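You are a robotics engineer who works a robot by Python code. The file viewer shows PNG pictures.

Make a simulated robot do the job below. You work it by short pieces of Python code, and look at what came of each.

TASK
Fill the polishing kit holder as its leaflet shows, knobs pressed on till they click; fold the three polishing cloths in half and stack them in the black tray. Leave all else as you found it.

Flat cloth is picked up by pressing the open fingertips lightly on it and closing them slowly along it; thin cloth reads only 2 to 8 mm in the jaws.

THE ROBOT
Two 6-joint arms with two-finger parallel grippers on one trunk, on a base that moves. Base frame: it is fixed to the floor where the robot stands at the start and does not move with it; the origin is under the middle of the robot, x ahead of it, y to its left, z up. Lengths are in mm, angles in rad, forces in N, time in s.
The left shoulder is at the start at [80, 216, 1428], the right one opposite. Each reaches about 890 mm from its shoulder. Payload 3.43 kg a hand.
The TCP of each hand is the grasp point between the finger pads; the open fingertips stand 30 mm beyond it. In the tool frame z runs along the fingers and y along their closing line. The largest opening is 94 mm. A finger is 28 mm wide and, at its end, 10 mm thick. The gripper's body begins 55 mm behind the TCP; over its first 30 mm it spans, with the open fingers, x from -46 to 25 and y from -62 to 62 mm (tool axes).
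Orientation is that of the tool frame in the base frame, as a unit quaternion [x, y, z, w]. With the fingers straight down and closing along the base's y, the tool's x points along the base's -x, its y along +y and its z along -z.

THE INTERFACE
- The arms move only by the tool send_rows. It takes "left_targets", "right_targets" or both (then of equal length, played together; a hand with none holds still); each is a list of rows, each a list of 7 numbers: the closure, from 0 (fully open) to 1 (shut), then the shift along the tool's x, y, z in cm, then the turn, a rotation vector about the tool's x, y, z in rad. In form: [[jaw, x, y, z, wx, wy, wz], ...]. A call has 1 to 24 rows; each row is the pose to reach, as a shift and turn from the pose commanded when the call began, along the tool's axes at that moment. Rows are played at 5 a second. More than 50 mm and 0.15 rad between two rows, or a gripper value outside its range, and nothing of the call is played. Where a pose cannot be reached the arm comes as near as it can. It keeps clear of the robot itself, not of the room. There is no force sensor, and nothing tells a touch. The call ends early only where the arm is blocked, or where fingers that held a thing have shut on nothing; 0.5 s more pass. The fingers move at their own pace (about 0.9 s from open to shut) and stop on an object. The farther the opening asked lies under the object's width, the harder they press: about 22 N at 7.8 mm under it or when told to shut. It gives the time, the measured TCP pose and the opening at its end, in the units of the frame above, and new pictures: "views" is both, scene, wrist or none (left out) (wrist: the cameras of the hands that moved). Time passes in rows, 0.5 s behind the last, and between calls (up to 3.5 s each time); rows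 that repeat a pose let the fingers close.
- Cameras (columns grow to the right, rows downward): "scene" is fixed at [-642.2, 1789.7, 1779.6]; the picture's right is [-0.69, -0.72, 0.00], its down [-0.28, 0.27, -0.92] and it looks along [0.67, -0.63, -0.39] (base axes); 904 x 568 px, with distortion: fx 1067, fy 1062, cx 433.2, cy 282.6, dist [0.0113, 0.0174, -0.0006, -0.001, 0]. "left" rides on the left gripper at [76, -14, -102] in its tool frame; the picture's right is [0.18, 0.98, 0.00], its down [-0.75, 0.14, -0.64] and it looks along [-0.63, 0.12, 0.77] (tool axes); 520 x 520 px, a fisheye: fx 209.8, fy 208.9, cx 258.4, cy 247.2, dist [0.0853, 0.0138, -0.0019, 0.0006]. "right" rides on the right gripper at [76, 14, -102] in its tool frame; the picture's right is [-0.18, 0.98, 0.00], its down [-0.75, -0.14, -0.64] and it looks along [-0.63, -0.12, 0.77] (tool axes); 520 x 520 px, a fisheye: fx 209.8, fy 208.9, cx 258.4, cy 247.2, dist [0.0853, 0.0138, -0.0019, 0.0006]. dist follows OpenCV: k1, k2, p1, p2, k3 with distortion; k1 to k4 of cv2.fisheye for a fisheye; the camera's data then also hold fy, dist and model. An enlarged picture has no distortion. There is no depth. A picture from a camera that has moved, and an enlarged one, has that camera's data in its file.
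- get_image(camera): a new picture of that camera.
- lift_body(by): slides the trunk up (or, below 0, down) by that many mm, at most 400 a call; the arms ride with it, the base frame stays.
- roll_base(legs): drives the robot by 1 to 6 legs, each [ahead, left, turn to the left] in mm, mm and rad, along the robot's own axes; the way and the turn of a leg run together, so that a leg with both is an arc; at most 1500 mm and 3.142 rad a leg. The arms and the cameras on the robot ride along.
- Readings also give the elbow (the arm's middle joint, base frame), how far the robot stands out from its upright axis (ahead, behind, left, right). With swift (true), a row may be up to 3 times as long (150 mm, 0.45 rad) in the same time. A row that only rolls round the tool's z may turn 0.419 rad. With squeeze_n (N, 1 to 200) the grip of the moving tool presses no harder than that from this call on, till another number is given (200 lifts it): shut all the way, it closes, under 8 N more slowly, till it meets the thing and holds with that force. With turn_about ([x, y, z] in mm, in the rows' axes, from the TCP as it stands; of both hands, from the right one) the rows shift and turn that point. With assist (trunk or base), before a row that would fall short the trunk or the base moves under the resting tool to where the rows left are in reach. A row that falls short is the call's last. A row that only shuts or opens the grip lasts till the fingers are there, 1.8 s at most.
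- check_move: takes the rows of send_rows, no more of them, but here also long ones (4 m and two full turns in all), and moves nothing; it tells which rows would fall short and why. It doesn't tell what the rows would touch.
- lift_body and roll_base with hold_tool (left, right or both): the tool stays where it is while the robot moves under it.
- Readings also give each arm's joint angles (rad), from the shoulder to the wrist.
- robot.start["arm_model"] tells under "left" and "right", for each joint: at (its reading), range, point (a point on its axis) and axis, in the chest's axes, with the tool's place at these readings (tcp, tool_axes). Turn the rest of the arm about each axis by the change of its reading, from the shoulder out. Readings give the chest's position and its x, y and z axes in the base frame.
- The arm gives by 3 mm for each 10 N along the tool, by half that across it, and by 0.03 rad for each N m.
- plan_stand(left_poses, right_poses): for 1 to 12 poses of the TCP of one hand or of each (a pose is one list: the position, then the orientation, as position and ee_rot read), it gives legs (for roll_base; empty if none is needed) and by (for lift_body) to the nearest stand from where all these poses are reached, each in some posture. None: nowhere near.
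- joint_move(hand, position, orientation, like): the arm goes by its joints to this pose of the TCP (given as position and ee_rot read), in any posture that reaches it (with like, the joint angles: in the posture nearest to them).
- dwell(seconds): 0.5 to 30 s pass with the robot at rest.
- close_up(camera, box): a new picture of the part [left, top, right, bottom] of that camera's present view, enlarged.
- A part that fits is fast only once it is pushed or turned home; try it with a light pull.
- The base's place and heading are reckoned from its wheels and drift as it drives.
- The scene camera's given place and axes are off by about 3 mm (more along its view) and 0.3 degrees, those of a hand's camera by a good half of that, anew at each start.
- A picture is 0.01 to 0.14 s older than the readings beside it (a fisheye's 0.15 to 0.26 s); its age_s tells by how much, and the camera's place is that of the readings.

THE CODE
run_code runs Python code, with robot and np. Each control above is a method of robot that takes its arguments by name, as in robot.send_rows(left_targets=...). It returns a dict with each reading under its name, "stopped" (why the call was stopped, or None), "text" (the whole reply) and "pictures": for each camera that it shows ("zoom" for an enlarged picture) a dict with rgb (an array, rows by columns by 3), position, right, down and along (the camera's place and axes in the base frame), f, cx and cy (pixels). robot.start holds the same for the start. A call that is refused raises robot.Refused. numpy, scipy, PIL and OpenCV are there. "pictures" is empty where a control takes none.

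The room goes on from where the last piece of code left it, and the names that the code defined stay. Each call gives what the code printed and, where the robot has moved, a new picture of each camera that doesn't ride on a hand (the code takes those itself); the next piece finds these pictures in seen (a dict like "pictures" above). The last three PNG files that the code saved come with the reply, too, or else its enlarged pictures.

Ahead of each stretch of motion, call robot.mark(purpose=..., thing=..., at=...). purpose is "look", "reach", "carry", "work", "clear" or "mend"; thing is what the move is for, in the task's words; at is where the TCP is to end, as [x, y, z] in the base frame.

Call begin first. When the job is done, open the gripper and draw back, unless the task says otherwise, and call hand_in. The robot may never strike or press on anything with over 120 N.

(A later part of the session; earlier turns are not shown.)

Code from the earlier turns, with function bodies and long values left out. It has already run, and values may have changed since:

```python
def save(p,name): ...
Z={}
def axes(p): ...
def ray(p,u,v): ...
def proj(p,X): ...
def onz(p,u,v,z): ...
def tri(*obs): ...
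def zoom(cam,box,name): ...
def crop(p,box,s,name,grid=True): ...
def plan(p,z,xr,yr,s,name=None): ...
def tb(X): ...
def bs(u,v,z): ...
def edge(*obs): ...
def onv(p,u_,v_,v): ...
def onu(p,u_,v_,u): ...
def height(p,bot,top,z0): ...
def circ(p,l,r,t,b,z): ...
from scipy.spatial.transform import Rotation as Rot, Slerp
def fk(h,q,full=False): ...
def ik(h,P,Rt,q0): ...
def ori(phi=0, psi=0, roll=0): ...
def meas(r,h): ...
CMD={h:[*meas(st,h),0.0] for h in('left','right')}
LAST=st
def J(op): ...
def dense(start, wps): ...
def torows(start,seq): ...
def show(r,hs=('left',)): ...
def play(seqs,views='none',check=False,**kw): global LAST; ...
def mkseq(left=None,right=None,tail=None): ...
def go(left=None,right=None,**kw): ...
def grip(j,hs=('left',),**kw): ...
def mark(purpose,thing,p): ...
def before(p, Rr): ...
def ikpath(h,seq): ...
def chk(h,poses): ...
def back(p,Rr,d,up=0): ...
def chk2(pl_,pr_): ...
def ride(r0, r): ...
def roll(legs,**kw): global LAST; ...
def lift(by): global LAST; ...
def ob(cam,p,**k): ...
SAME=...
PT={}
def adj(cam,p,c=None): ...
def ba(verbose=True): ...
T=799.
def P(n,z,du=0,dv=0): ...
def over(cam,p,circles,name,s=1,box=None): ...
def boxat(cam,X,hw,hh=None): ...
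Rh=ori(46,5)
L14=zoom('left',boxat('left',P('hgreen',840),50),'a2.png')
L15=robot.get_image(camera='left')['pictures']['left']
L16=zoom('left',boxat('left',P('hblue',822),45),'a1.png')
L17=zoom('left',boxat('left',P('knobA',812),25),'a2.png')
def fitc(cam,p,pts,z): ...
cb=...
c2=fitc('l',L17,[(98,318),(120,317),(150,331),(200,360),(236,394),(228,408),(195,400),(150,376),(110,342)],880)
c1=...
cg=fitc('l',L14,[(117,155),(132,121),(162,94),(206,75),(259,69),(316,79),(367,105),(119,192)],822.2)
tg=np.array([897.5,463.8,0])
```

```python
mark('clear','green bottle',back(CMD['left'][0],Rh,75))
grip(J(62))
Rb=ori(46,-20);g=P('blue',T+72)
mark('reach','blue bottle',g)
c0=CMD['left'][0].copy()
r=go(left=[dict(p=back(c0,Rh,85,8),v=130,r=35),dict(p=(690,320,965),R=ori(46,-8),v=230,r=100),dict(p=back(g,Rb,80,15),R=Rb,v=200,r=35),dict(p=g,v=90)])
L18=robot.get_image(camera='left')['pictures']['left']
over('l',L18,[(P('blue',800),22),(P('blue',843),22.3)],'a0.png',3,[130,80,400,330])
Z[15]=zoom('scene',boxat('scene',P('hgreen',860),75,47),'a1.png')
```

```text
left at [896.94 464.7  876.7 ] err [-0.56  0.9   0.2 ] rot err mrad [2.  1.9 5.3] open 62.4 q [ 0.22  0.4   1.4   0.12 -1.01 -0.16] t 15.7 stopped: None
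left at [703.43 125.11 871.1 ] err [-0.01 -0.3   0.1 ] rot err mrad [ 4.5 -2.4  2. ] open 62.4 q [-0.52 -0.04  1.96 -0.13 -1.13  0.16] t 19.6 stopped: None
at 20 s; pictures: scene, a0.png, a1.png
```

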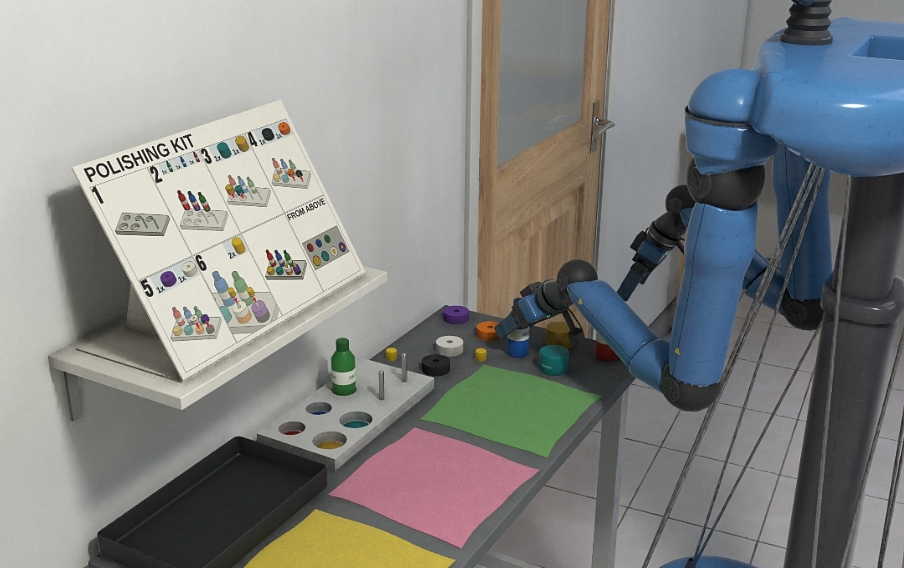

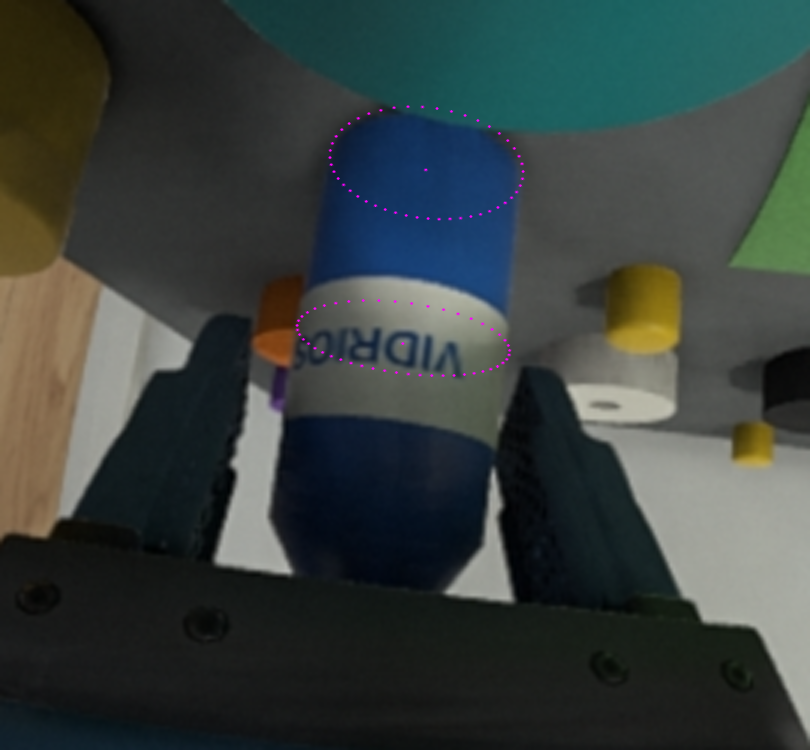

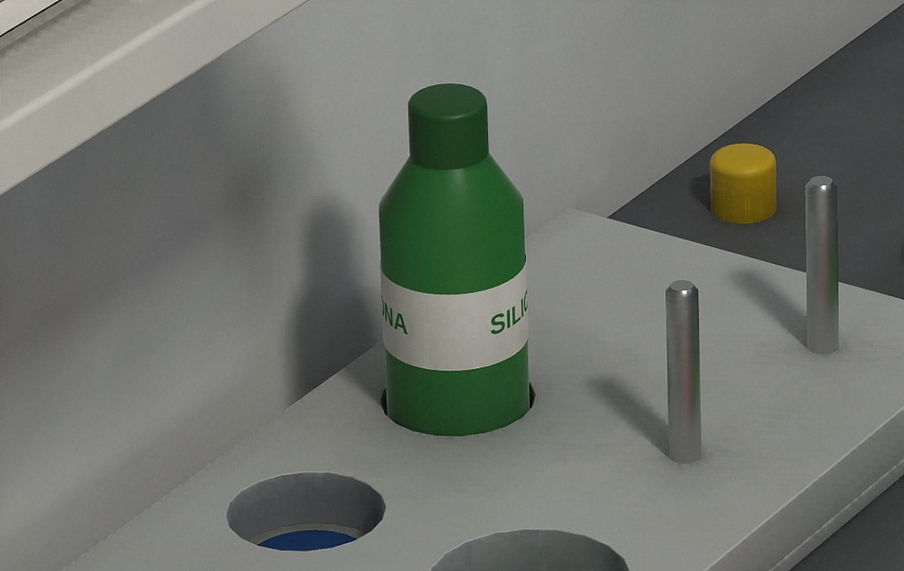

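```python
r=grip(1)
mark('carry','blue bottle',(897.5,544,876))
hov=np.array([897.5,543.8,901])
WP=[dict(p=g+[0,0,50],v=130,r=40),dict(p=(735,544,925),R=Rh,v=230,r=70),dict(p=hov+[0,0,10],v=170,r=15),dict(p=hov,v=70)]
r=go(left=WP)
def look(n,zb,rb,rh,zc=860):
    z=zoom('scene',boxat('scene',P(n,zc),75,47),'a0.png')
    over('s',z,[(P(n,822.2),rh),(P(n,zb),rb)],'a0.png')
    l=zoom('left',boxat('left',P(n,835),55),'a1.png')
    over('l',l,[(P(n,822.2),rh),(P(n,zb),rb)],'a1.png',2)
    return z,l
z,l=look('hblue',830,22,23.7)
```

```text
left at [703.33 125.46 870.8 ] err [-0.12  0.04 -0.2 ] rot err mrad [-0.6 -3.5  2.3] open 47.2 q [-0.52 -0.04  1.96 -0.12 -1.12  0.16] t 20.7 stopped: None
left at [896.14 545.14 901.4 ] err [-1.36  1.34  0.4 ] rot err mrad [2.  1.9 5.3] open 47.2 q [ 0.37  0.48  1.35  0.24 -1.06 -0.33] t 24.4 stopped: None
at 24 s; pictures: scene, a0.png, a1.png
```

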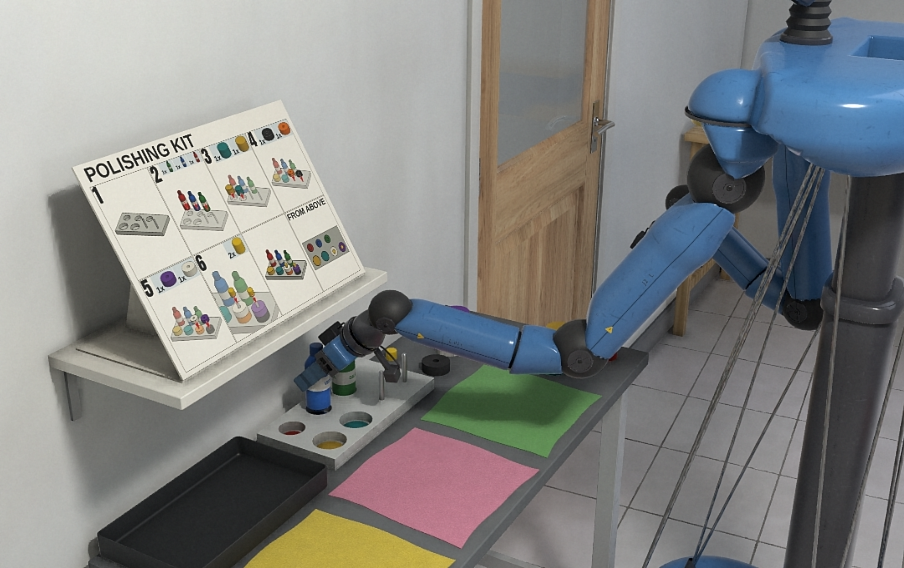

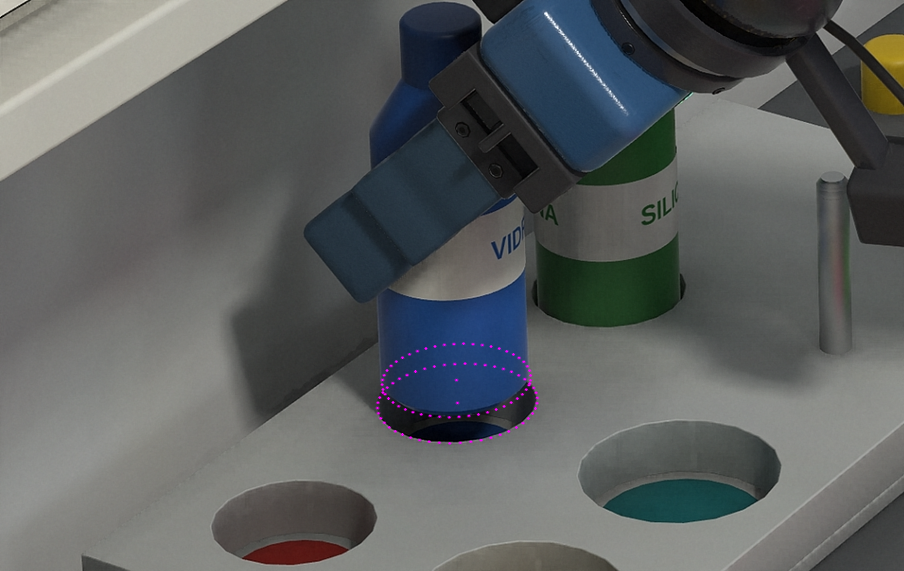

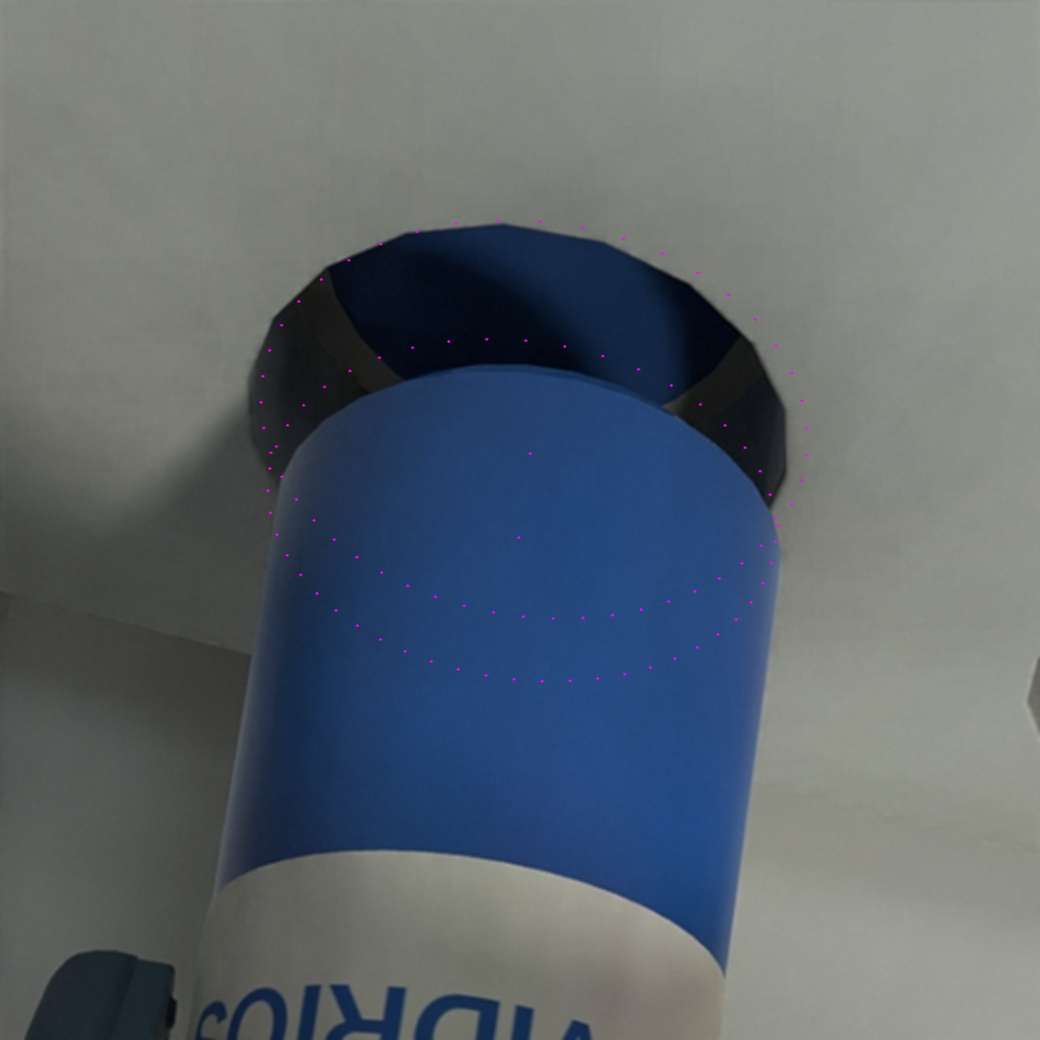

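```python
CMD['left'][0]=CMD['left'][0]+[-1.1,1.15,.3];CMD['left'][1]=Rot.from_rotvec([.001,0,.0034]).as_matrix()@CMD['left'][1]
tg=np.array([896.5,543.3,0])
r=go(left=[dict(p=tg+[0,0,898],R=Rh,v=30,r=2),dict(p=tg+[0,0,876.5],v=45)])
z=zoom('scene',boxat('scene',P('hblue',860),75,47),'a0.png')
```

```text
left at [896.64 542.91 876.8 ] err [ 0.14 -0.39  0.3 ] rot err mrad [ 1.3  0.1 -3.6] open 47.2 q [ 0.37  0.47  1.29  0.26 -0.99 -0.35] t 25.6 stopped: None
at 26 s; pictures: scene, a0.png
```

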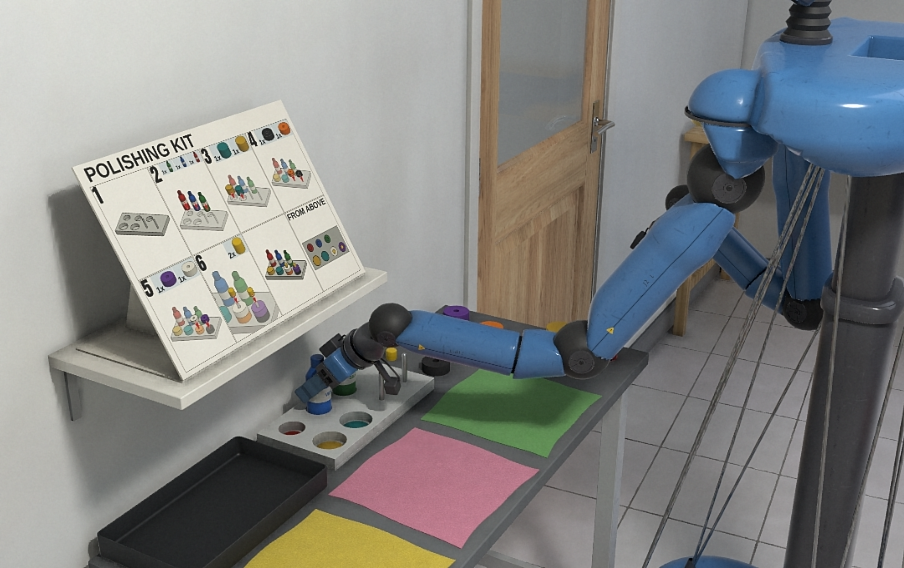

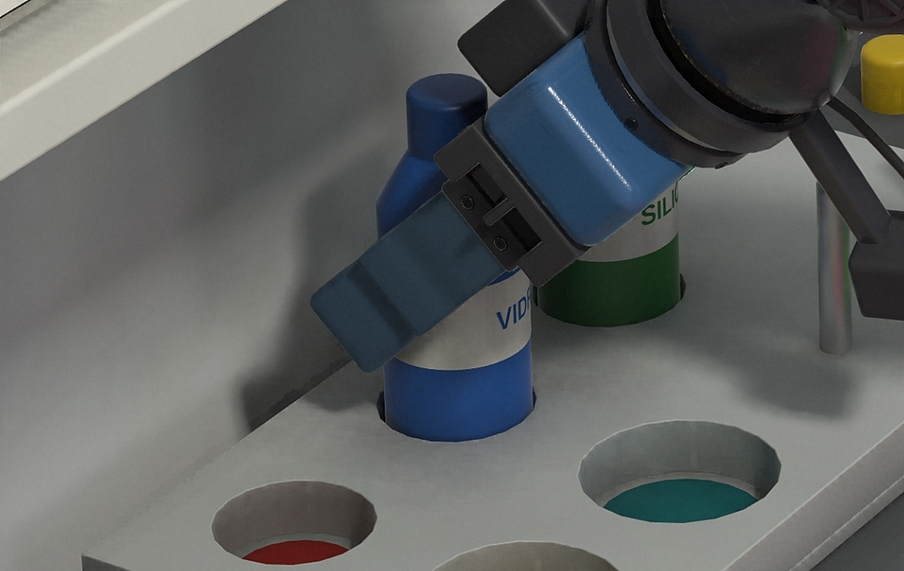

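```python
def ok(left=None,right=None):
    s=mkseq(left,right);s={h:(v if len(v)<=24 else [v[int(i)] for i in np.linspace(0,len(v)-1,24)]) for h,v in s.items()}
    t=robot.check_move(**{h+'_targets':torows(CMD[h],v) for h,v in s.items()})['text']
    if not t.startswith('every'): print(t)
    return t.startswith('every')
Rr=ori(46,-33);g=P('red',T+72)
c0=CMD['left'][0].copy()
WP=[dict(p=back(c0,Rh,85,8),j=J(62),v=130,r=35),dict(p=(640,300,945),R=ori(46,-15),v=230,r=100),dict(p=back(g,Rr,75,5),R=Rr,v=200,r=30),dict(p=g,v=90)]
if ok(WP):
    mark('clear','blue bottle',back(c0,Rh,85,8))
    grip(J(62))
    mark('reach','red bottle',g)
    r=go(left=WP)
    L18=robot.get_image(camera='left')['pictures']['left']
    over('l',L18,[(P('red',800),22),(P('red',843),22.3)],'a0.png',3,[130,80,400,330])
```

```text
left at [896.86 542.95 876.5 ] err [ 0.36 -0.35  0.  ] rot err mrad [ 1.3  0.1 -3.6] open 62.4 q [ 0.37  0.47  1.28  0.26 -0.99 -0.35] t 26.1 stopped: None
left at [541.37  49.18 871.1 ] err [ 0.14 -0.33  0.1 ] rot err mrad [2.4 3.2 2.4] open 62.4 q [-0.97 -0.26  2.17 -0.29 -1.16  0.39] t 30.7 stopped: None
at 31 s; pictures: scene, a0.png
```

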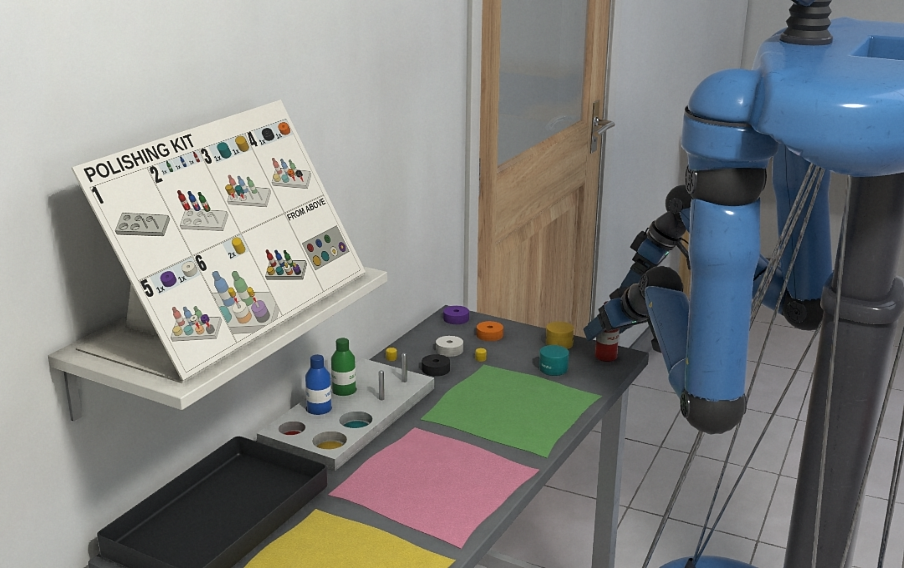

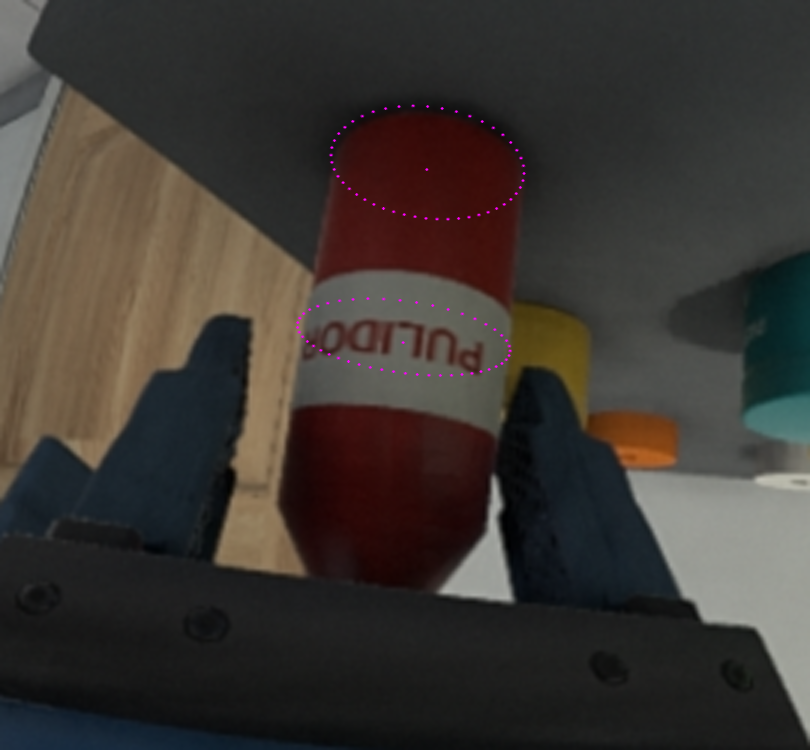

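```python
Rh2=ori(46,10)
hov=np.array([896.5,623.3,901])
WP=[dict(p=g+[0,0,58],j=1,v=130,r=35),dict(p=(650,330,925),R=ori(46,-10),v=230,r=100),dict(p=(745,610,910),R=Rh2,v=230,r=70),dict(p=hov+[0,0,6],v=170,r=10),dict(p=hov,v=70)]
if ok(WP):
    r=grip(1)
    mark('carry','red bottle',(896.5,623.3,876))
    r=go(left=WP)
    z,l=look('hred',830,22,23.7)
```

```text
left at [541.01  49.39 871.3 ] err [-0.22 -0.13  0.3 ] rot err mrad [-1.1  1.9  3.3] open 47.5 q [-0.97 -0.26  2.17 -0.29 -1.16  0.39] t 31.9 stopped: None
left at [896.03 623.62 901.  ] err [-0.47  0.32  0.  ] rot err mrad [ 0.5 -1.3 -0.1] open 47.5 q [ 0.48  0.57  1.19  0.28 -1.   -0.38] t 36.4 stopped: None
at 36 s; pictures: scene, a0.png, a1.png
```

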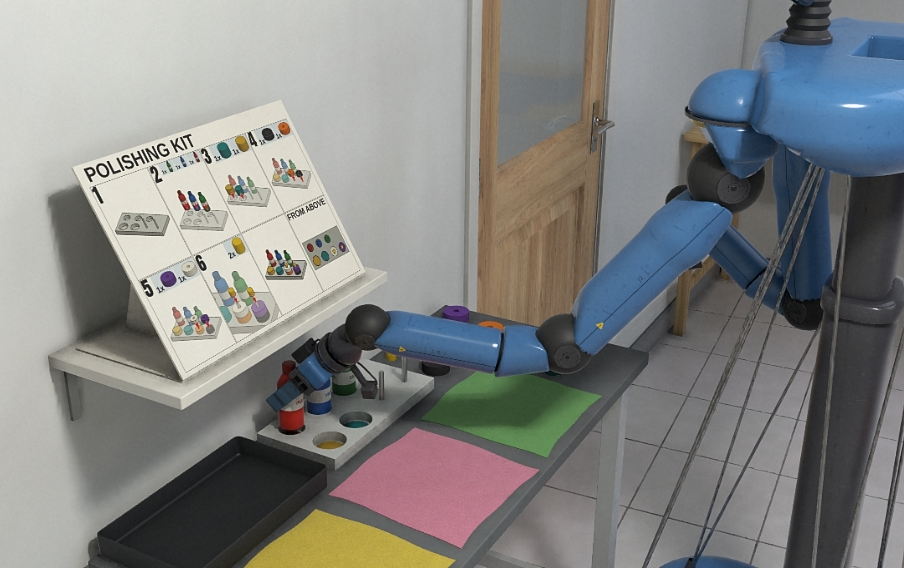

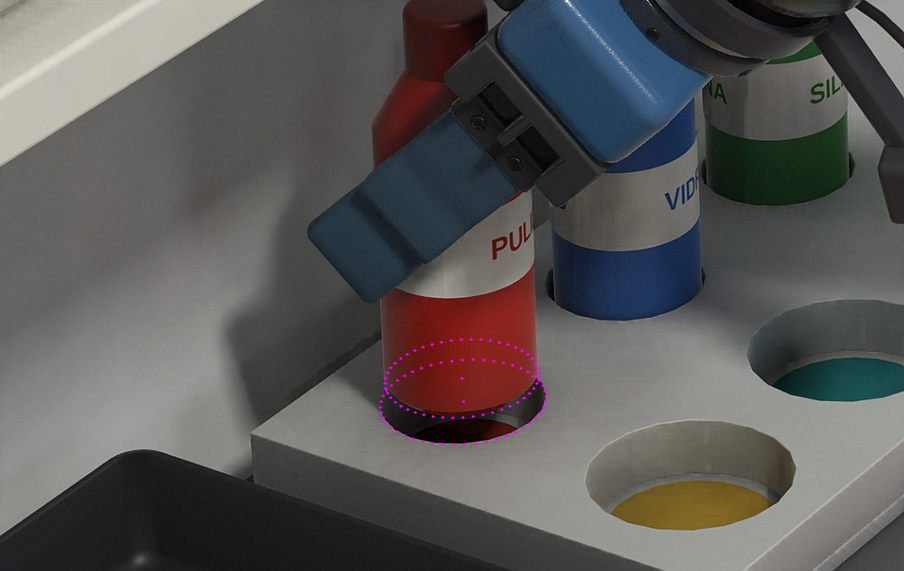

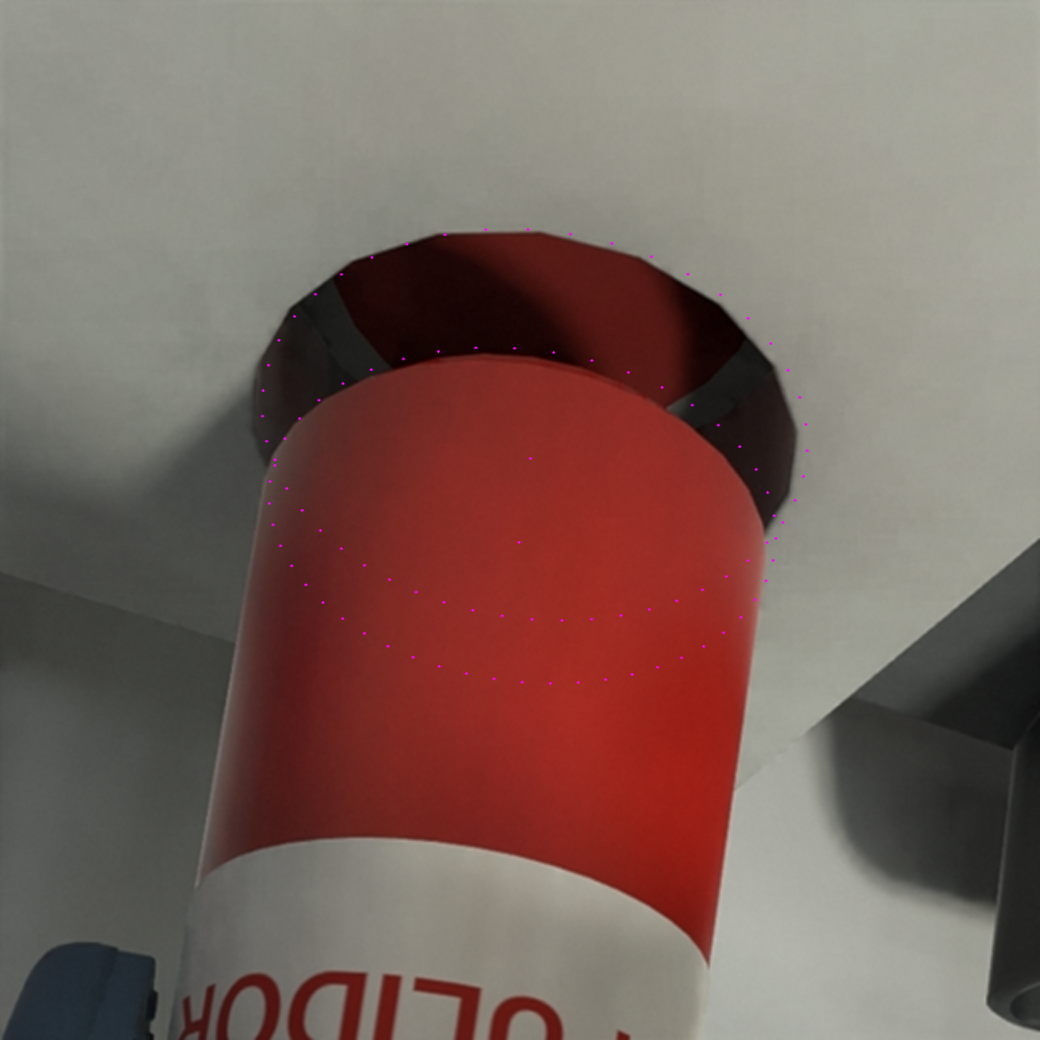

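```python
r=go(left=[dict(p=(896.3,623.2,876.5),v=45)])
e=meas(r,'left')[0]-CMD['left'][0]
z=zoom('scene',boxat('scene',P('hred',860),75,47),'a0.png')
def head(psi): return np.array([np.cos(np.radians(psi)),np.sin(np.radians(psi)),0])
def jar(c,zb,psi): return np.array([c[0],c[1],zb+52])-12.5*head(psi)
if np.abs(e).max()<1.8:
    c0=CMD['left'][0].copy();Rj=ori(38,-25);g=jar(PT['teal'],T,-25)
    WP=[dict(p=back(c0,Rh2,85,-15),j=J(62),v=130,r=35),dict(p=(700,500,935),R=ori(42,0),j=J(70),v=230,r=100),dict(p=back(g,Rj,25,25),R=Rj,j=J(74),v=220,r=25),dict(p=g,v=80)]
    if ok(WP):
        mark('clear','red bottle',back(c0,Rh2,85,-15))
        grip(J(62))
        mark('reach','teal jar',g)
        r=go(left=WP)
        l=zoom('left',boxat('left',P('teal',825),75),'a1.png')
        over('l',l,[(P('teal',799),27.5),(P('teal',839),28)],'a1.png',2)
        z=zoom('scene',boxat('scene',P('teal',840),75,47),'a2.png')
```

```text
left at [896.34 622.9  877.2 ] err [ 0.04 -0.3   0.7 ] rot err mrad [-1.4 -1.2 -0.9] open 47.5 q [ 0.48  0.57  1.13  0.29 -0.94 -0.4 ] t 37.3 stopped: None
left at [895.97 622.7  876.6 ] err [-0.33 -0.5   0.1 ] rot err mrad [-1.4 -1.2 -0.9] open 62.4 q [ 0.48  0.57  1.13  0.29 -0.94 -0.4 ] t 38.2 stopped: None
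left at [600.12 156.62 851.5 ] err [ 0.11 -0.38  0.5 ] rot err mrad [ 2.1 -4.1  1. ] open 73.5 q [-0.55 -0.28  2.18 -0.07 -1.24  0.1 ] t 42.4 stopped: None
at 42 s; pictures: scene, a0.png, a1.png, a2.png
```

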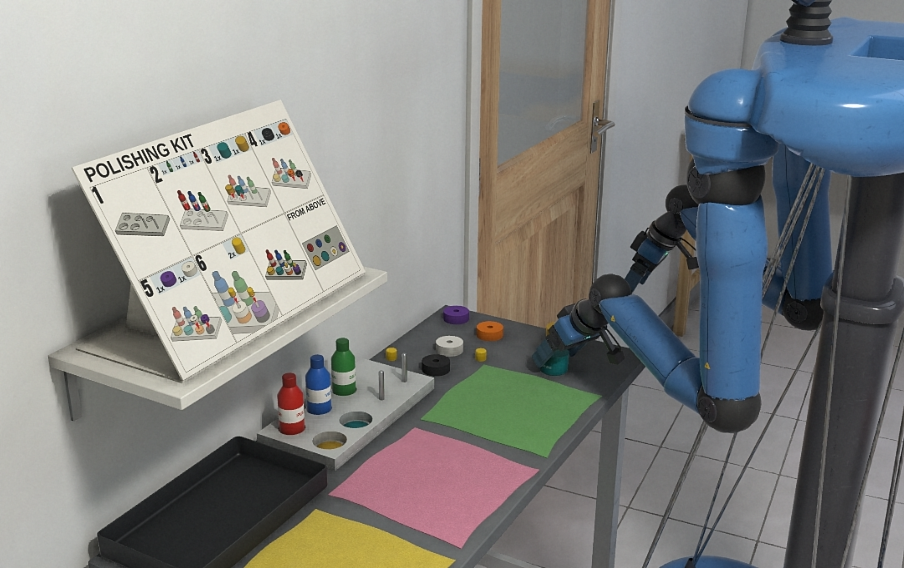

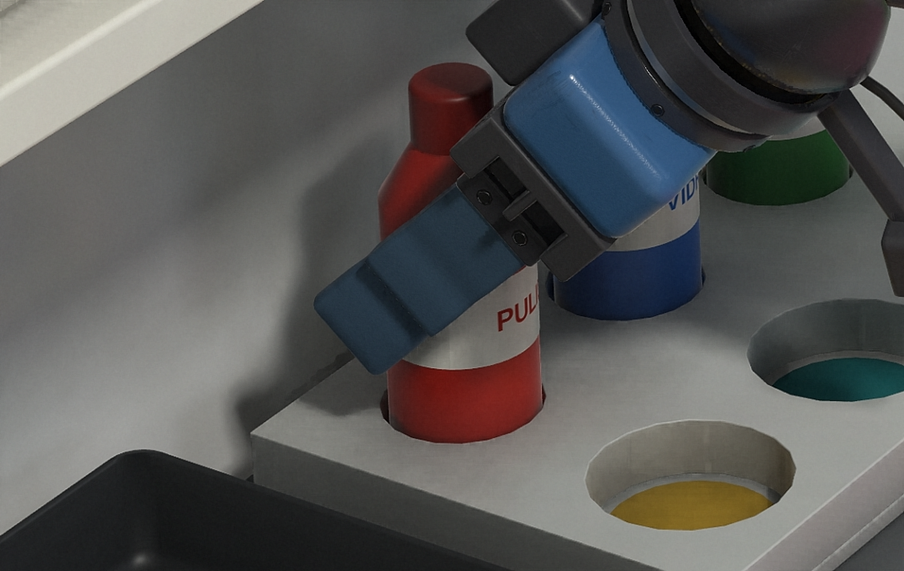

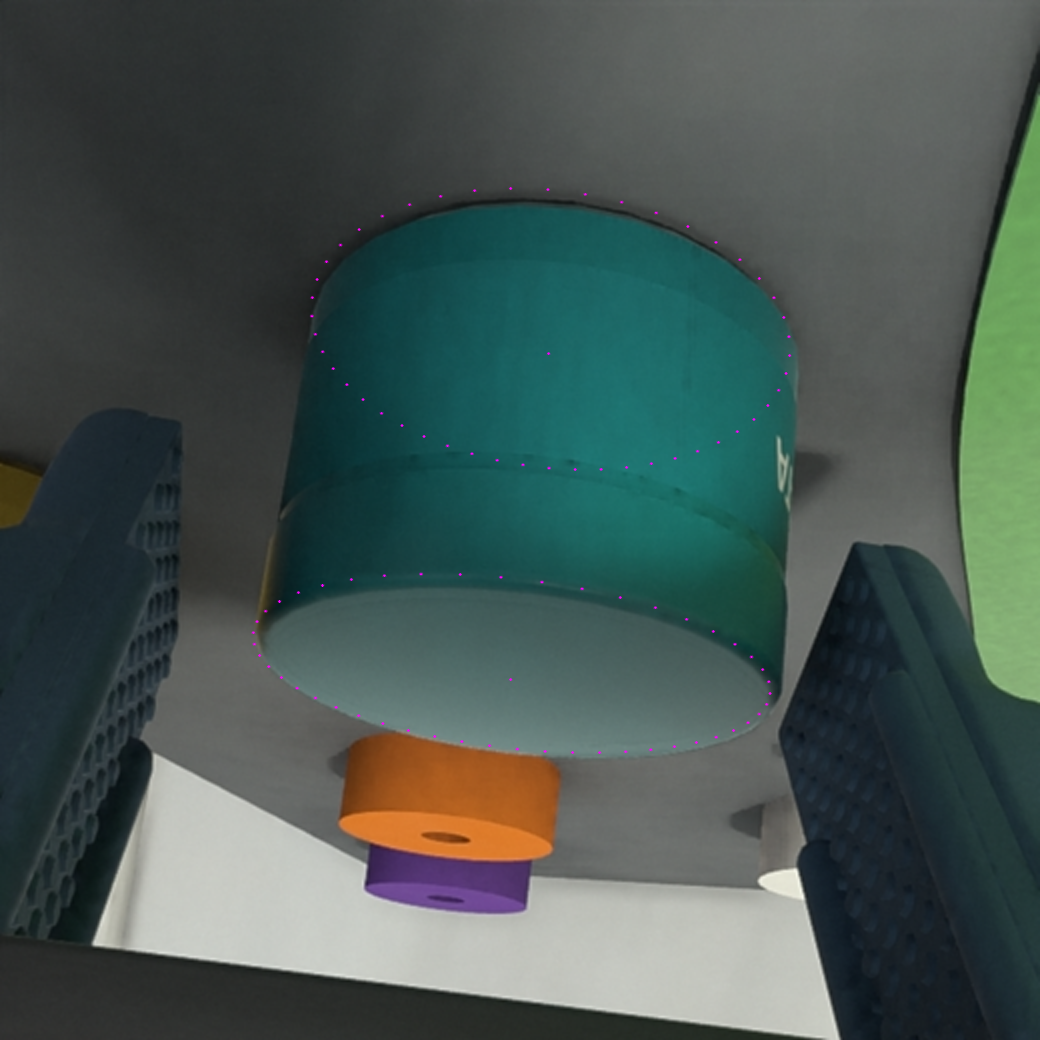

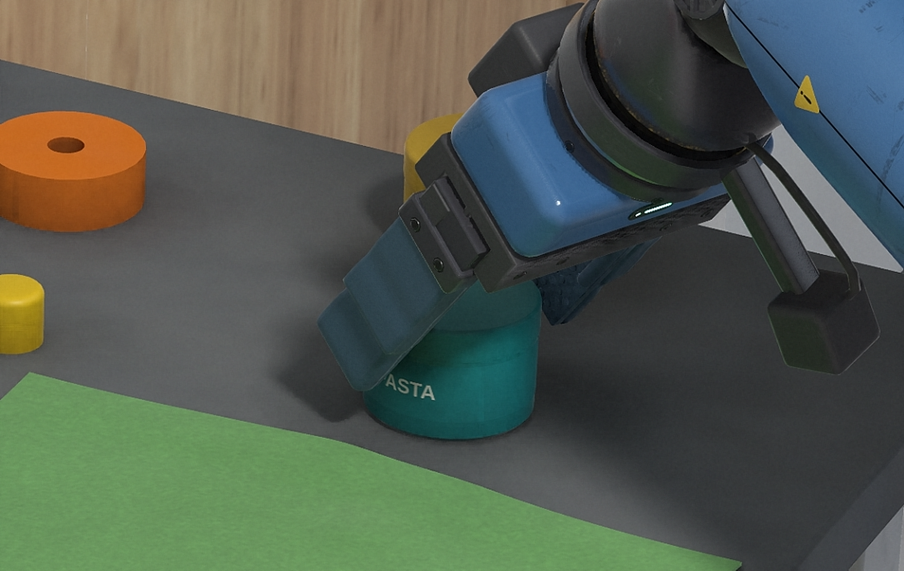

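```python
Rk=ori(38,8)
hov=jar((817.3,543.6),829,8)
WP=[dict(p=g+[0,0,50],j=1,v=130,r=35),dict(p=(715,520,900),R=Rk,v=230,r=60),dict(p=hov+[0,0,8],v=150,r=10),dict(p=hov,v=70)]
if ok(WP):
    r=grip(1)
    mark('carry','teal jar',hov-[0,0,25])
    r=go(left=WP)
    z,l=look('hteal',830,27.5,29.7,840)
```

```text
left at [599.35 156.12 851.3 ] err [-0.66 -0.89  0.3 ] rot err mrad [ 2.1 -4.1  1. ] open 56.1 q [-0.56 -0.28  2.18 -0.07 -1.24  0.1 ] t 43.5 stopped: None
left at [804.27 541.95 881.  ] err [-0.65  0.09  0.  ] rot err mrad [ 0.  -3.5  2.5] open 56.1 q [ 0.41  0.29  1.64  0.18 -1.29 -0.28] t 46.8 stopped: None
at 47 s; pictures: scene, a0.png, a1.png
```

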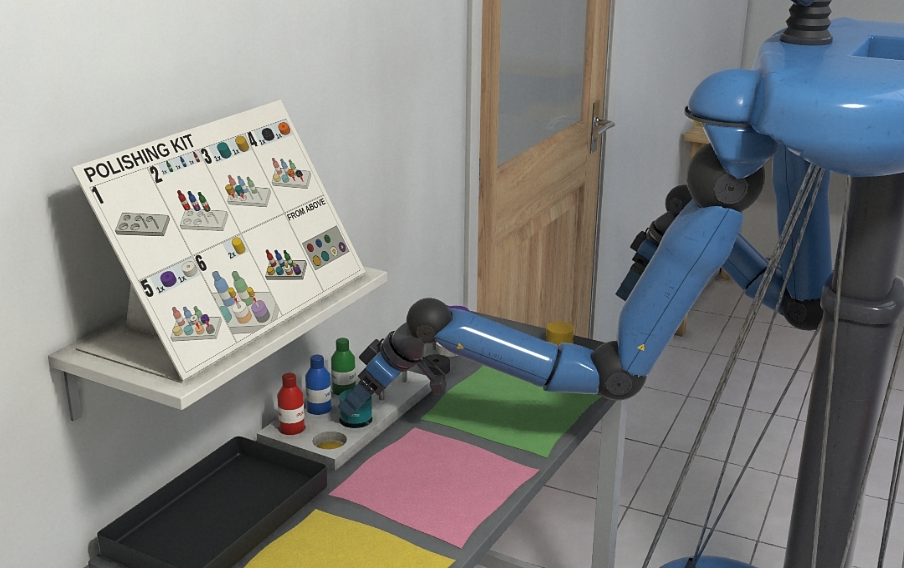

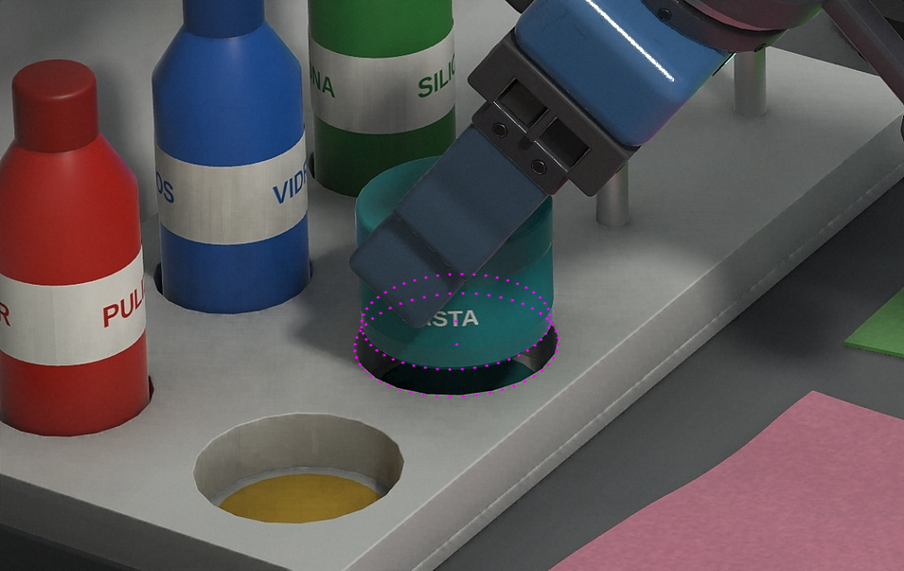

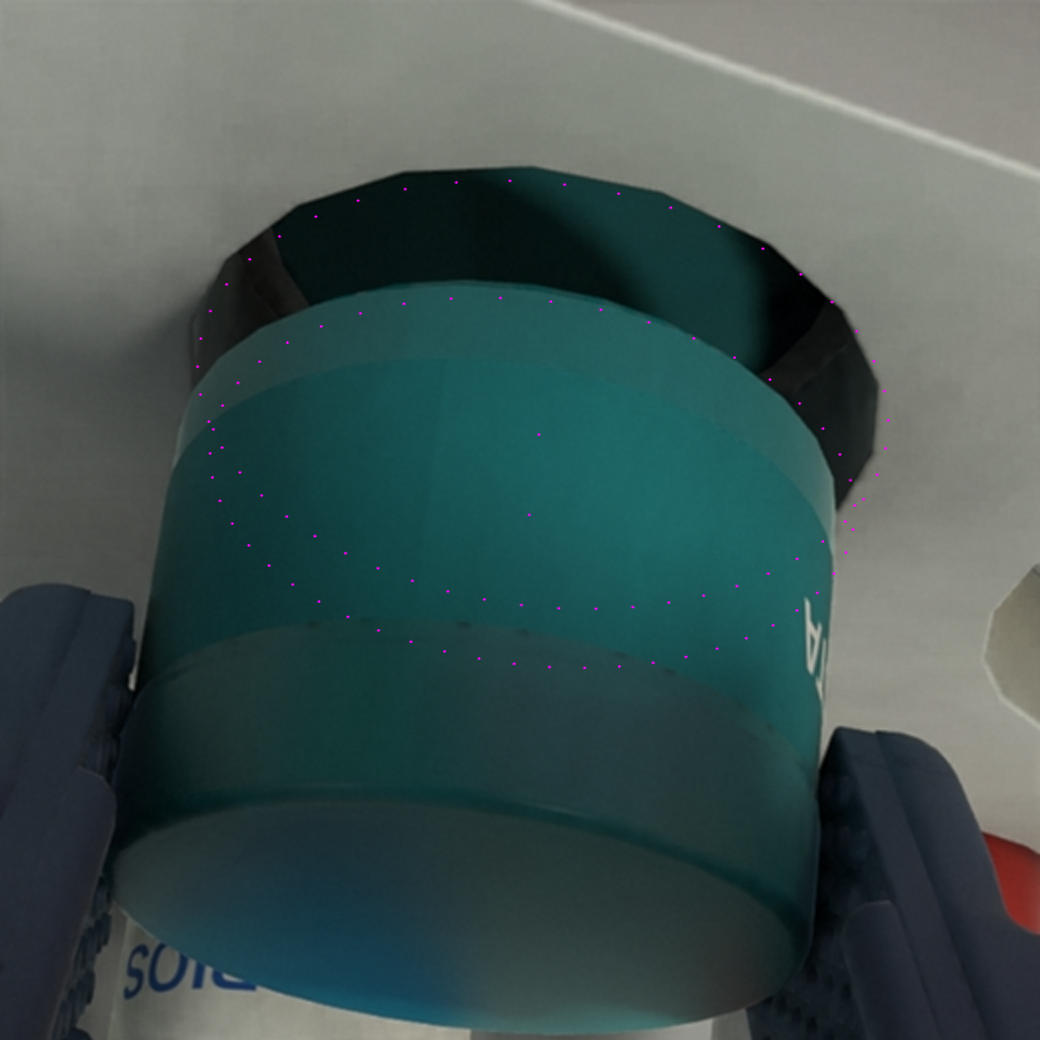

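```python
tg=hov+[-0.6,1.1,0]
r=go(left=[dict(p=tg-[0,0,3],v=30,r=2),dict(p=tg-[0,0,24.3],v=45)])
e=meas(r,'left')[0]-CMD['left'][0]
z=zoom('scene',boxat('scene',P('hteal',840),75,47),'a0.png')
if np.abs(e).max()<1.8:
    c0=CMD['left'][0].copy();Rj=ori(38,-30);g=jar(PT['yel'],T,-30)
    WP=[dict(p=back(c0,Rk,40,25),j=J(68),v=120,r=25),dict(p=(715,400,925),R=ori(38,-5),j=J(72),v=230,r=80),dict(p=back(g,Rj,25,25),R=Rj,j=J(74),v=220,r=25),dict(p=g,v=80)]
    if ok(WP):
        mark('clear','teal jar',back(c0,Rk,40,25))
        grip(J(68))
        mark('reach','yellow jar',g)
        r=go(left=WP)
        l=zoom('left',boxat('left',P('yel',825),75),'a1.png')
        over('l',l,[(P('yel',799),27.5),(P('yel',839),28)],'a1.png',2)
```

```text
left at [804.24 542.9  857.3 ] err [-0.09 -0.06  0.6 ] rot err mrad [ 2.4 -6.2  1.6] open 56.1 q [ 0.42  0.28  1.58  0.19 -1.22 -0.3 ] t 47.8 stopped: None
left at [803.86 542.7  856.6 ] err [-0.46 -0.26 -0.1 ] rot err mrad [-0.8  2.9  0.1] open 68.0 q [ 0.42  0.28  1.58  0.19 -1.22 -0.3 ] t 48.6 stopped: None
left at [629.68  51.95 871.7 ] err [-4.85  0.09 20.7 ] rot err mrad [ 19.8 -44.9   5.9] open 72.2 q [-0.76 -0.03  1.99 -0.18 -1.3   0.2 ] t 52.5 stopped: None
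at 53 s; pictures: scene, a0.png, a1.png
```

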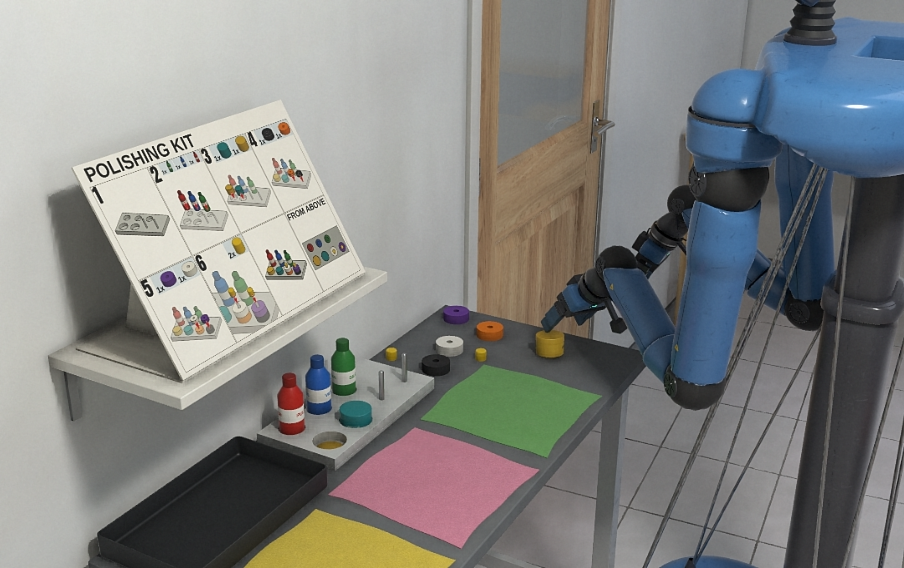

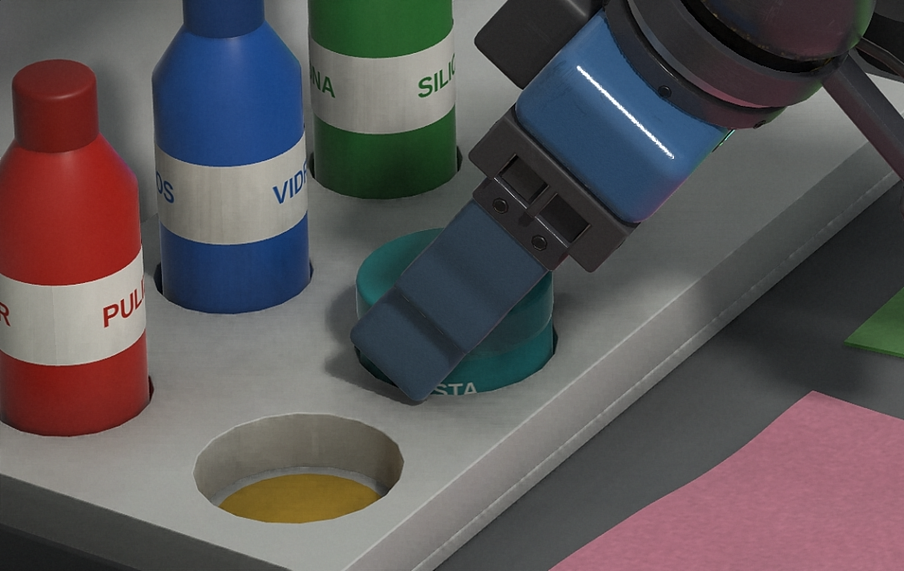

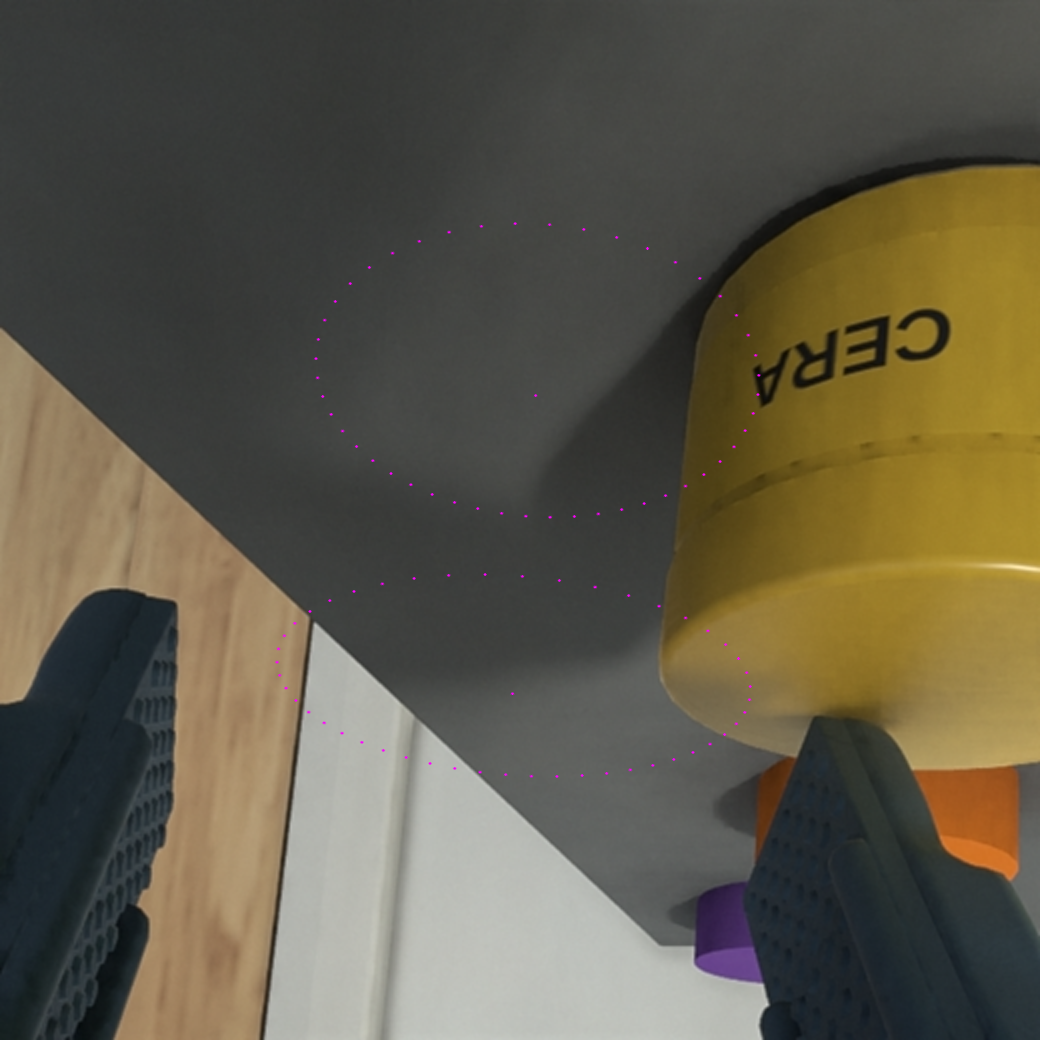

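```python
print(LAST['text'])
z=zoom('scene',[470,280,620,375],'a0.png')
over('s',z,[(P('yel',839),28),(P('orange',819),28),(P('knobB',817.5),11)],'a1.png')
rr=robot.get_image(camera='right')['pictures']['right'];crop(rr,[300,60,520,300],4,'a2.png');
```

```text
time_s: 52.5
left_position: [589.9, 226.3, 871.7]
left_ee_rot: [0.116, 0.933, -0.021, 0.339]
left_opening: 72.2
left_joint angles: [-0.759, -0.026, 0.0, 1.991, -0.178, -1.3, 0.201]
left_elbow: [190.0, 387.0, 940.0]
right_position: [572.0, 17.9, 901.3]
right_ee_rot: [-0.146, 0.964, 0.032, 0.218]
right_opening: 94.1
right_joint angles: [0.272, -0.353, 0.0, 2.473, 0.113, -1.695, -0.232]
right_elbow: [202.0, -15.0, 950.0]
left joints allow a turn about the tool's z of: [3.142, -2.793]
trunk travel left (down, up): [-634.0, 206.0]
robot x, y, heading: [153.7, 168.0, 0.303]
stands out: [480.0, 360.0, 350.0, 340.0]
chest position: [146.7, 168.9, 1303.2]
chest axes: [[0.9554, 0.2953, 0.0046], [-0.2953, 0.9554, -0.0009], [-0.0047, -0.0005, 1.0]]
at 53 s; pictures: a0.png, a1.png, a2.png
```

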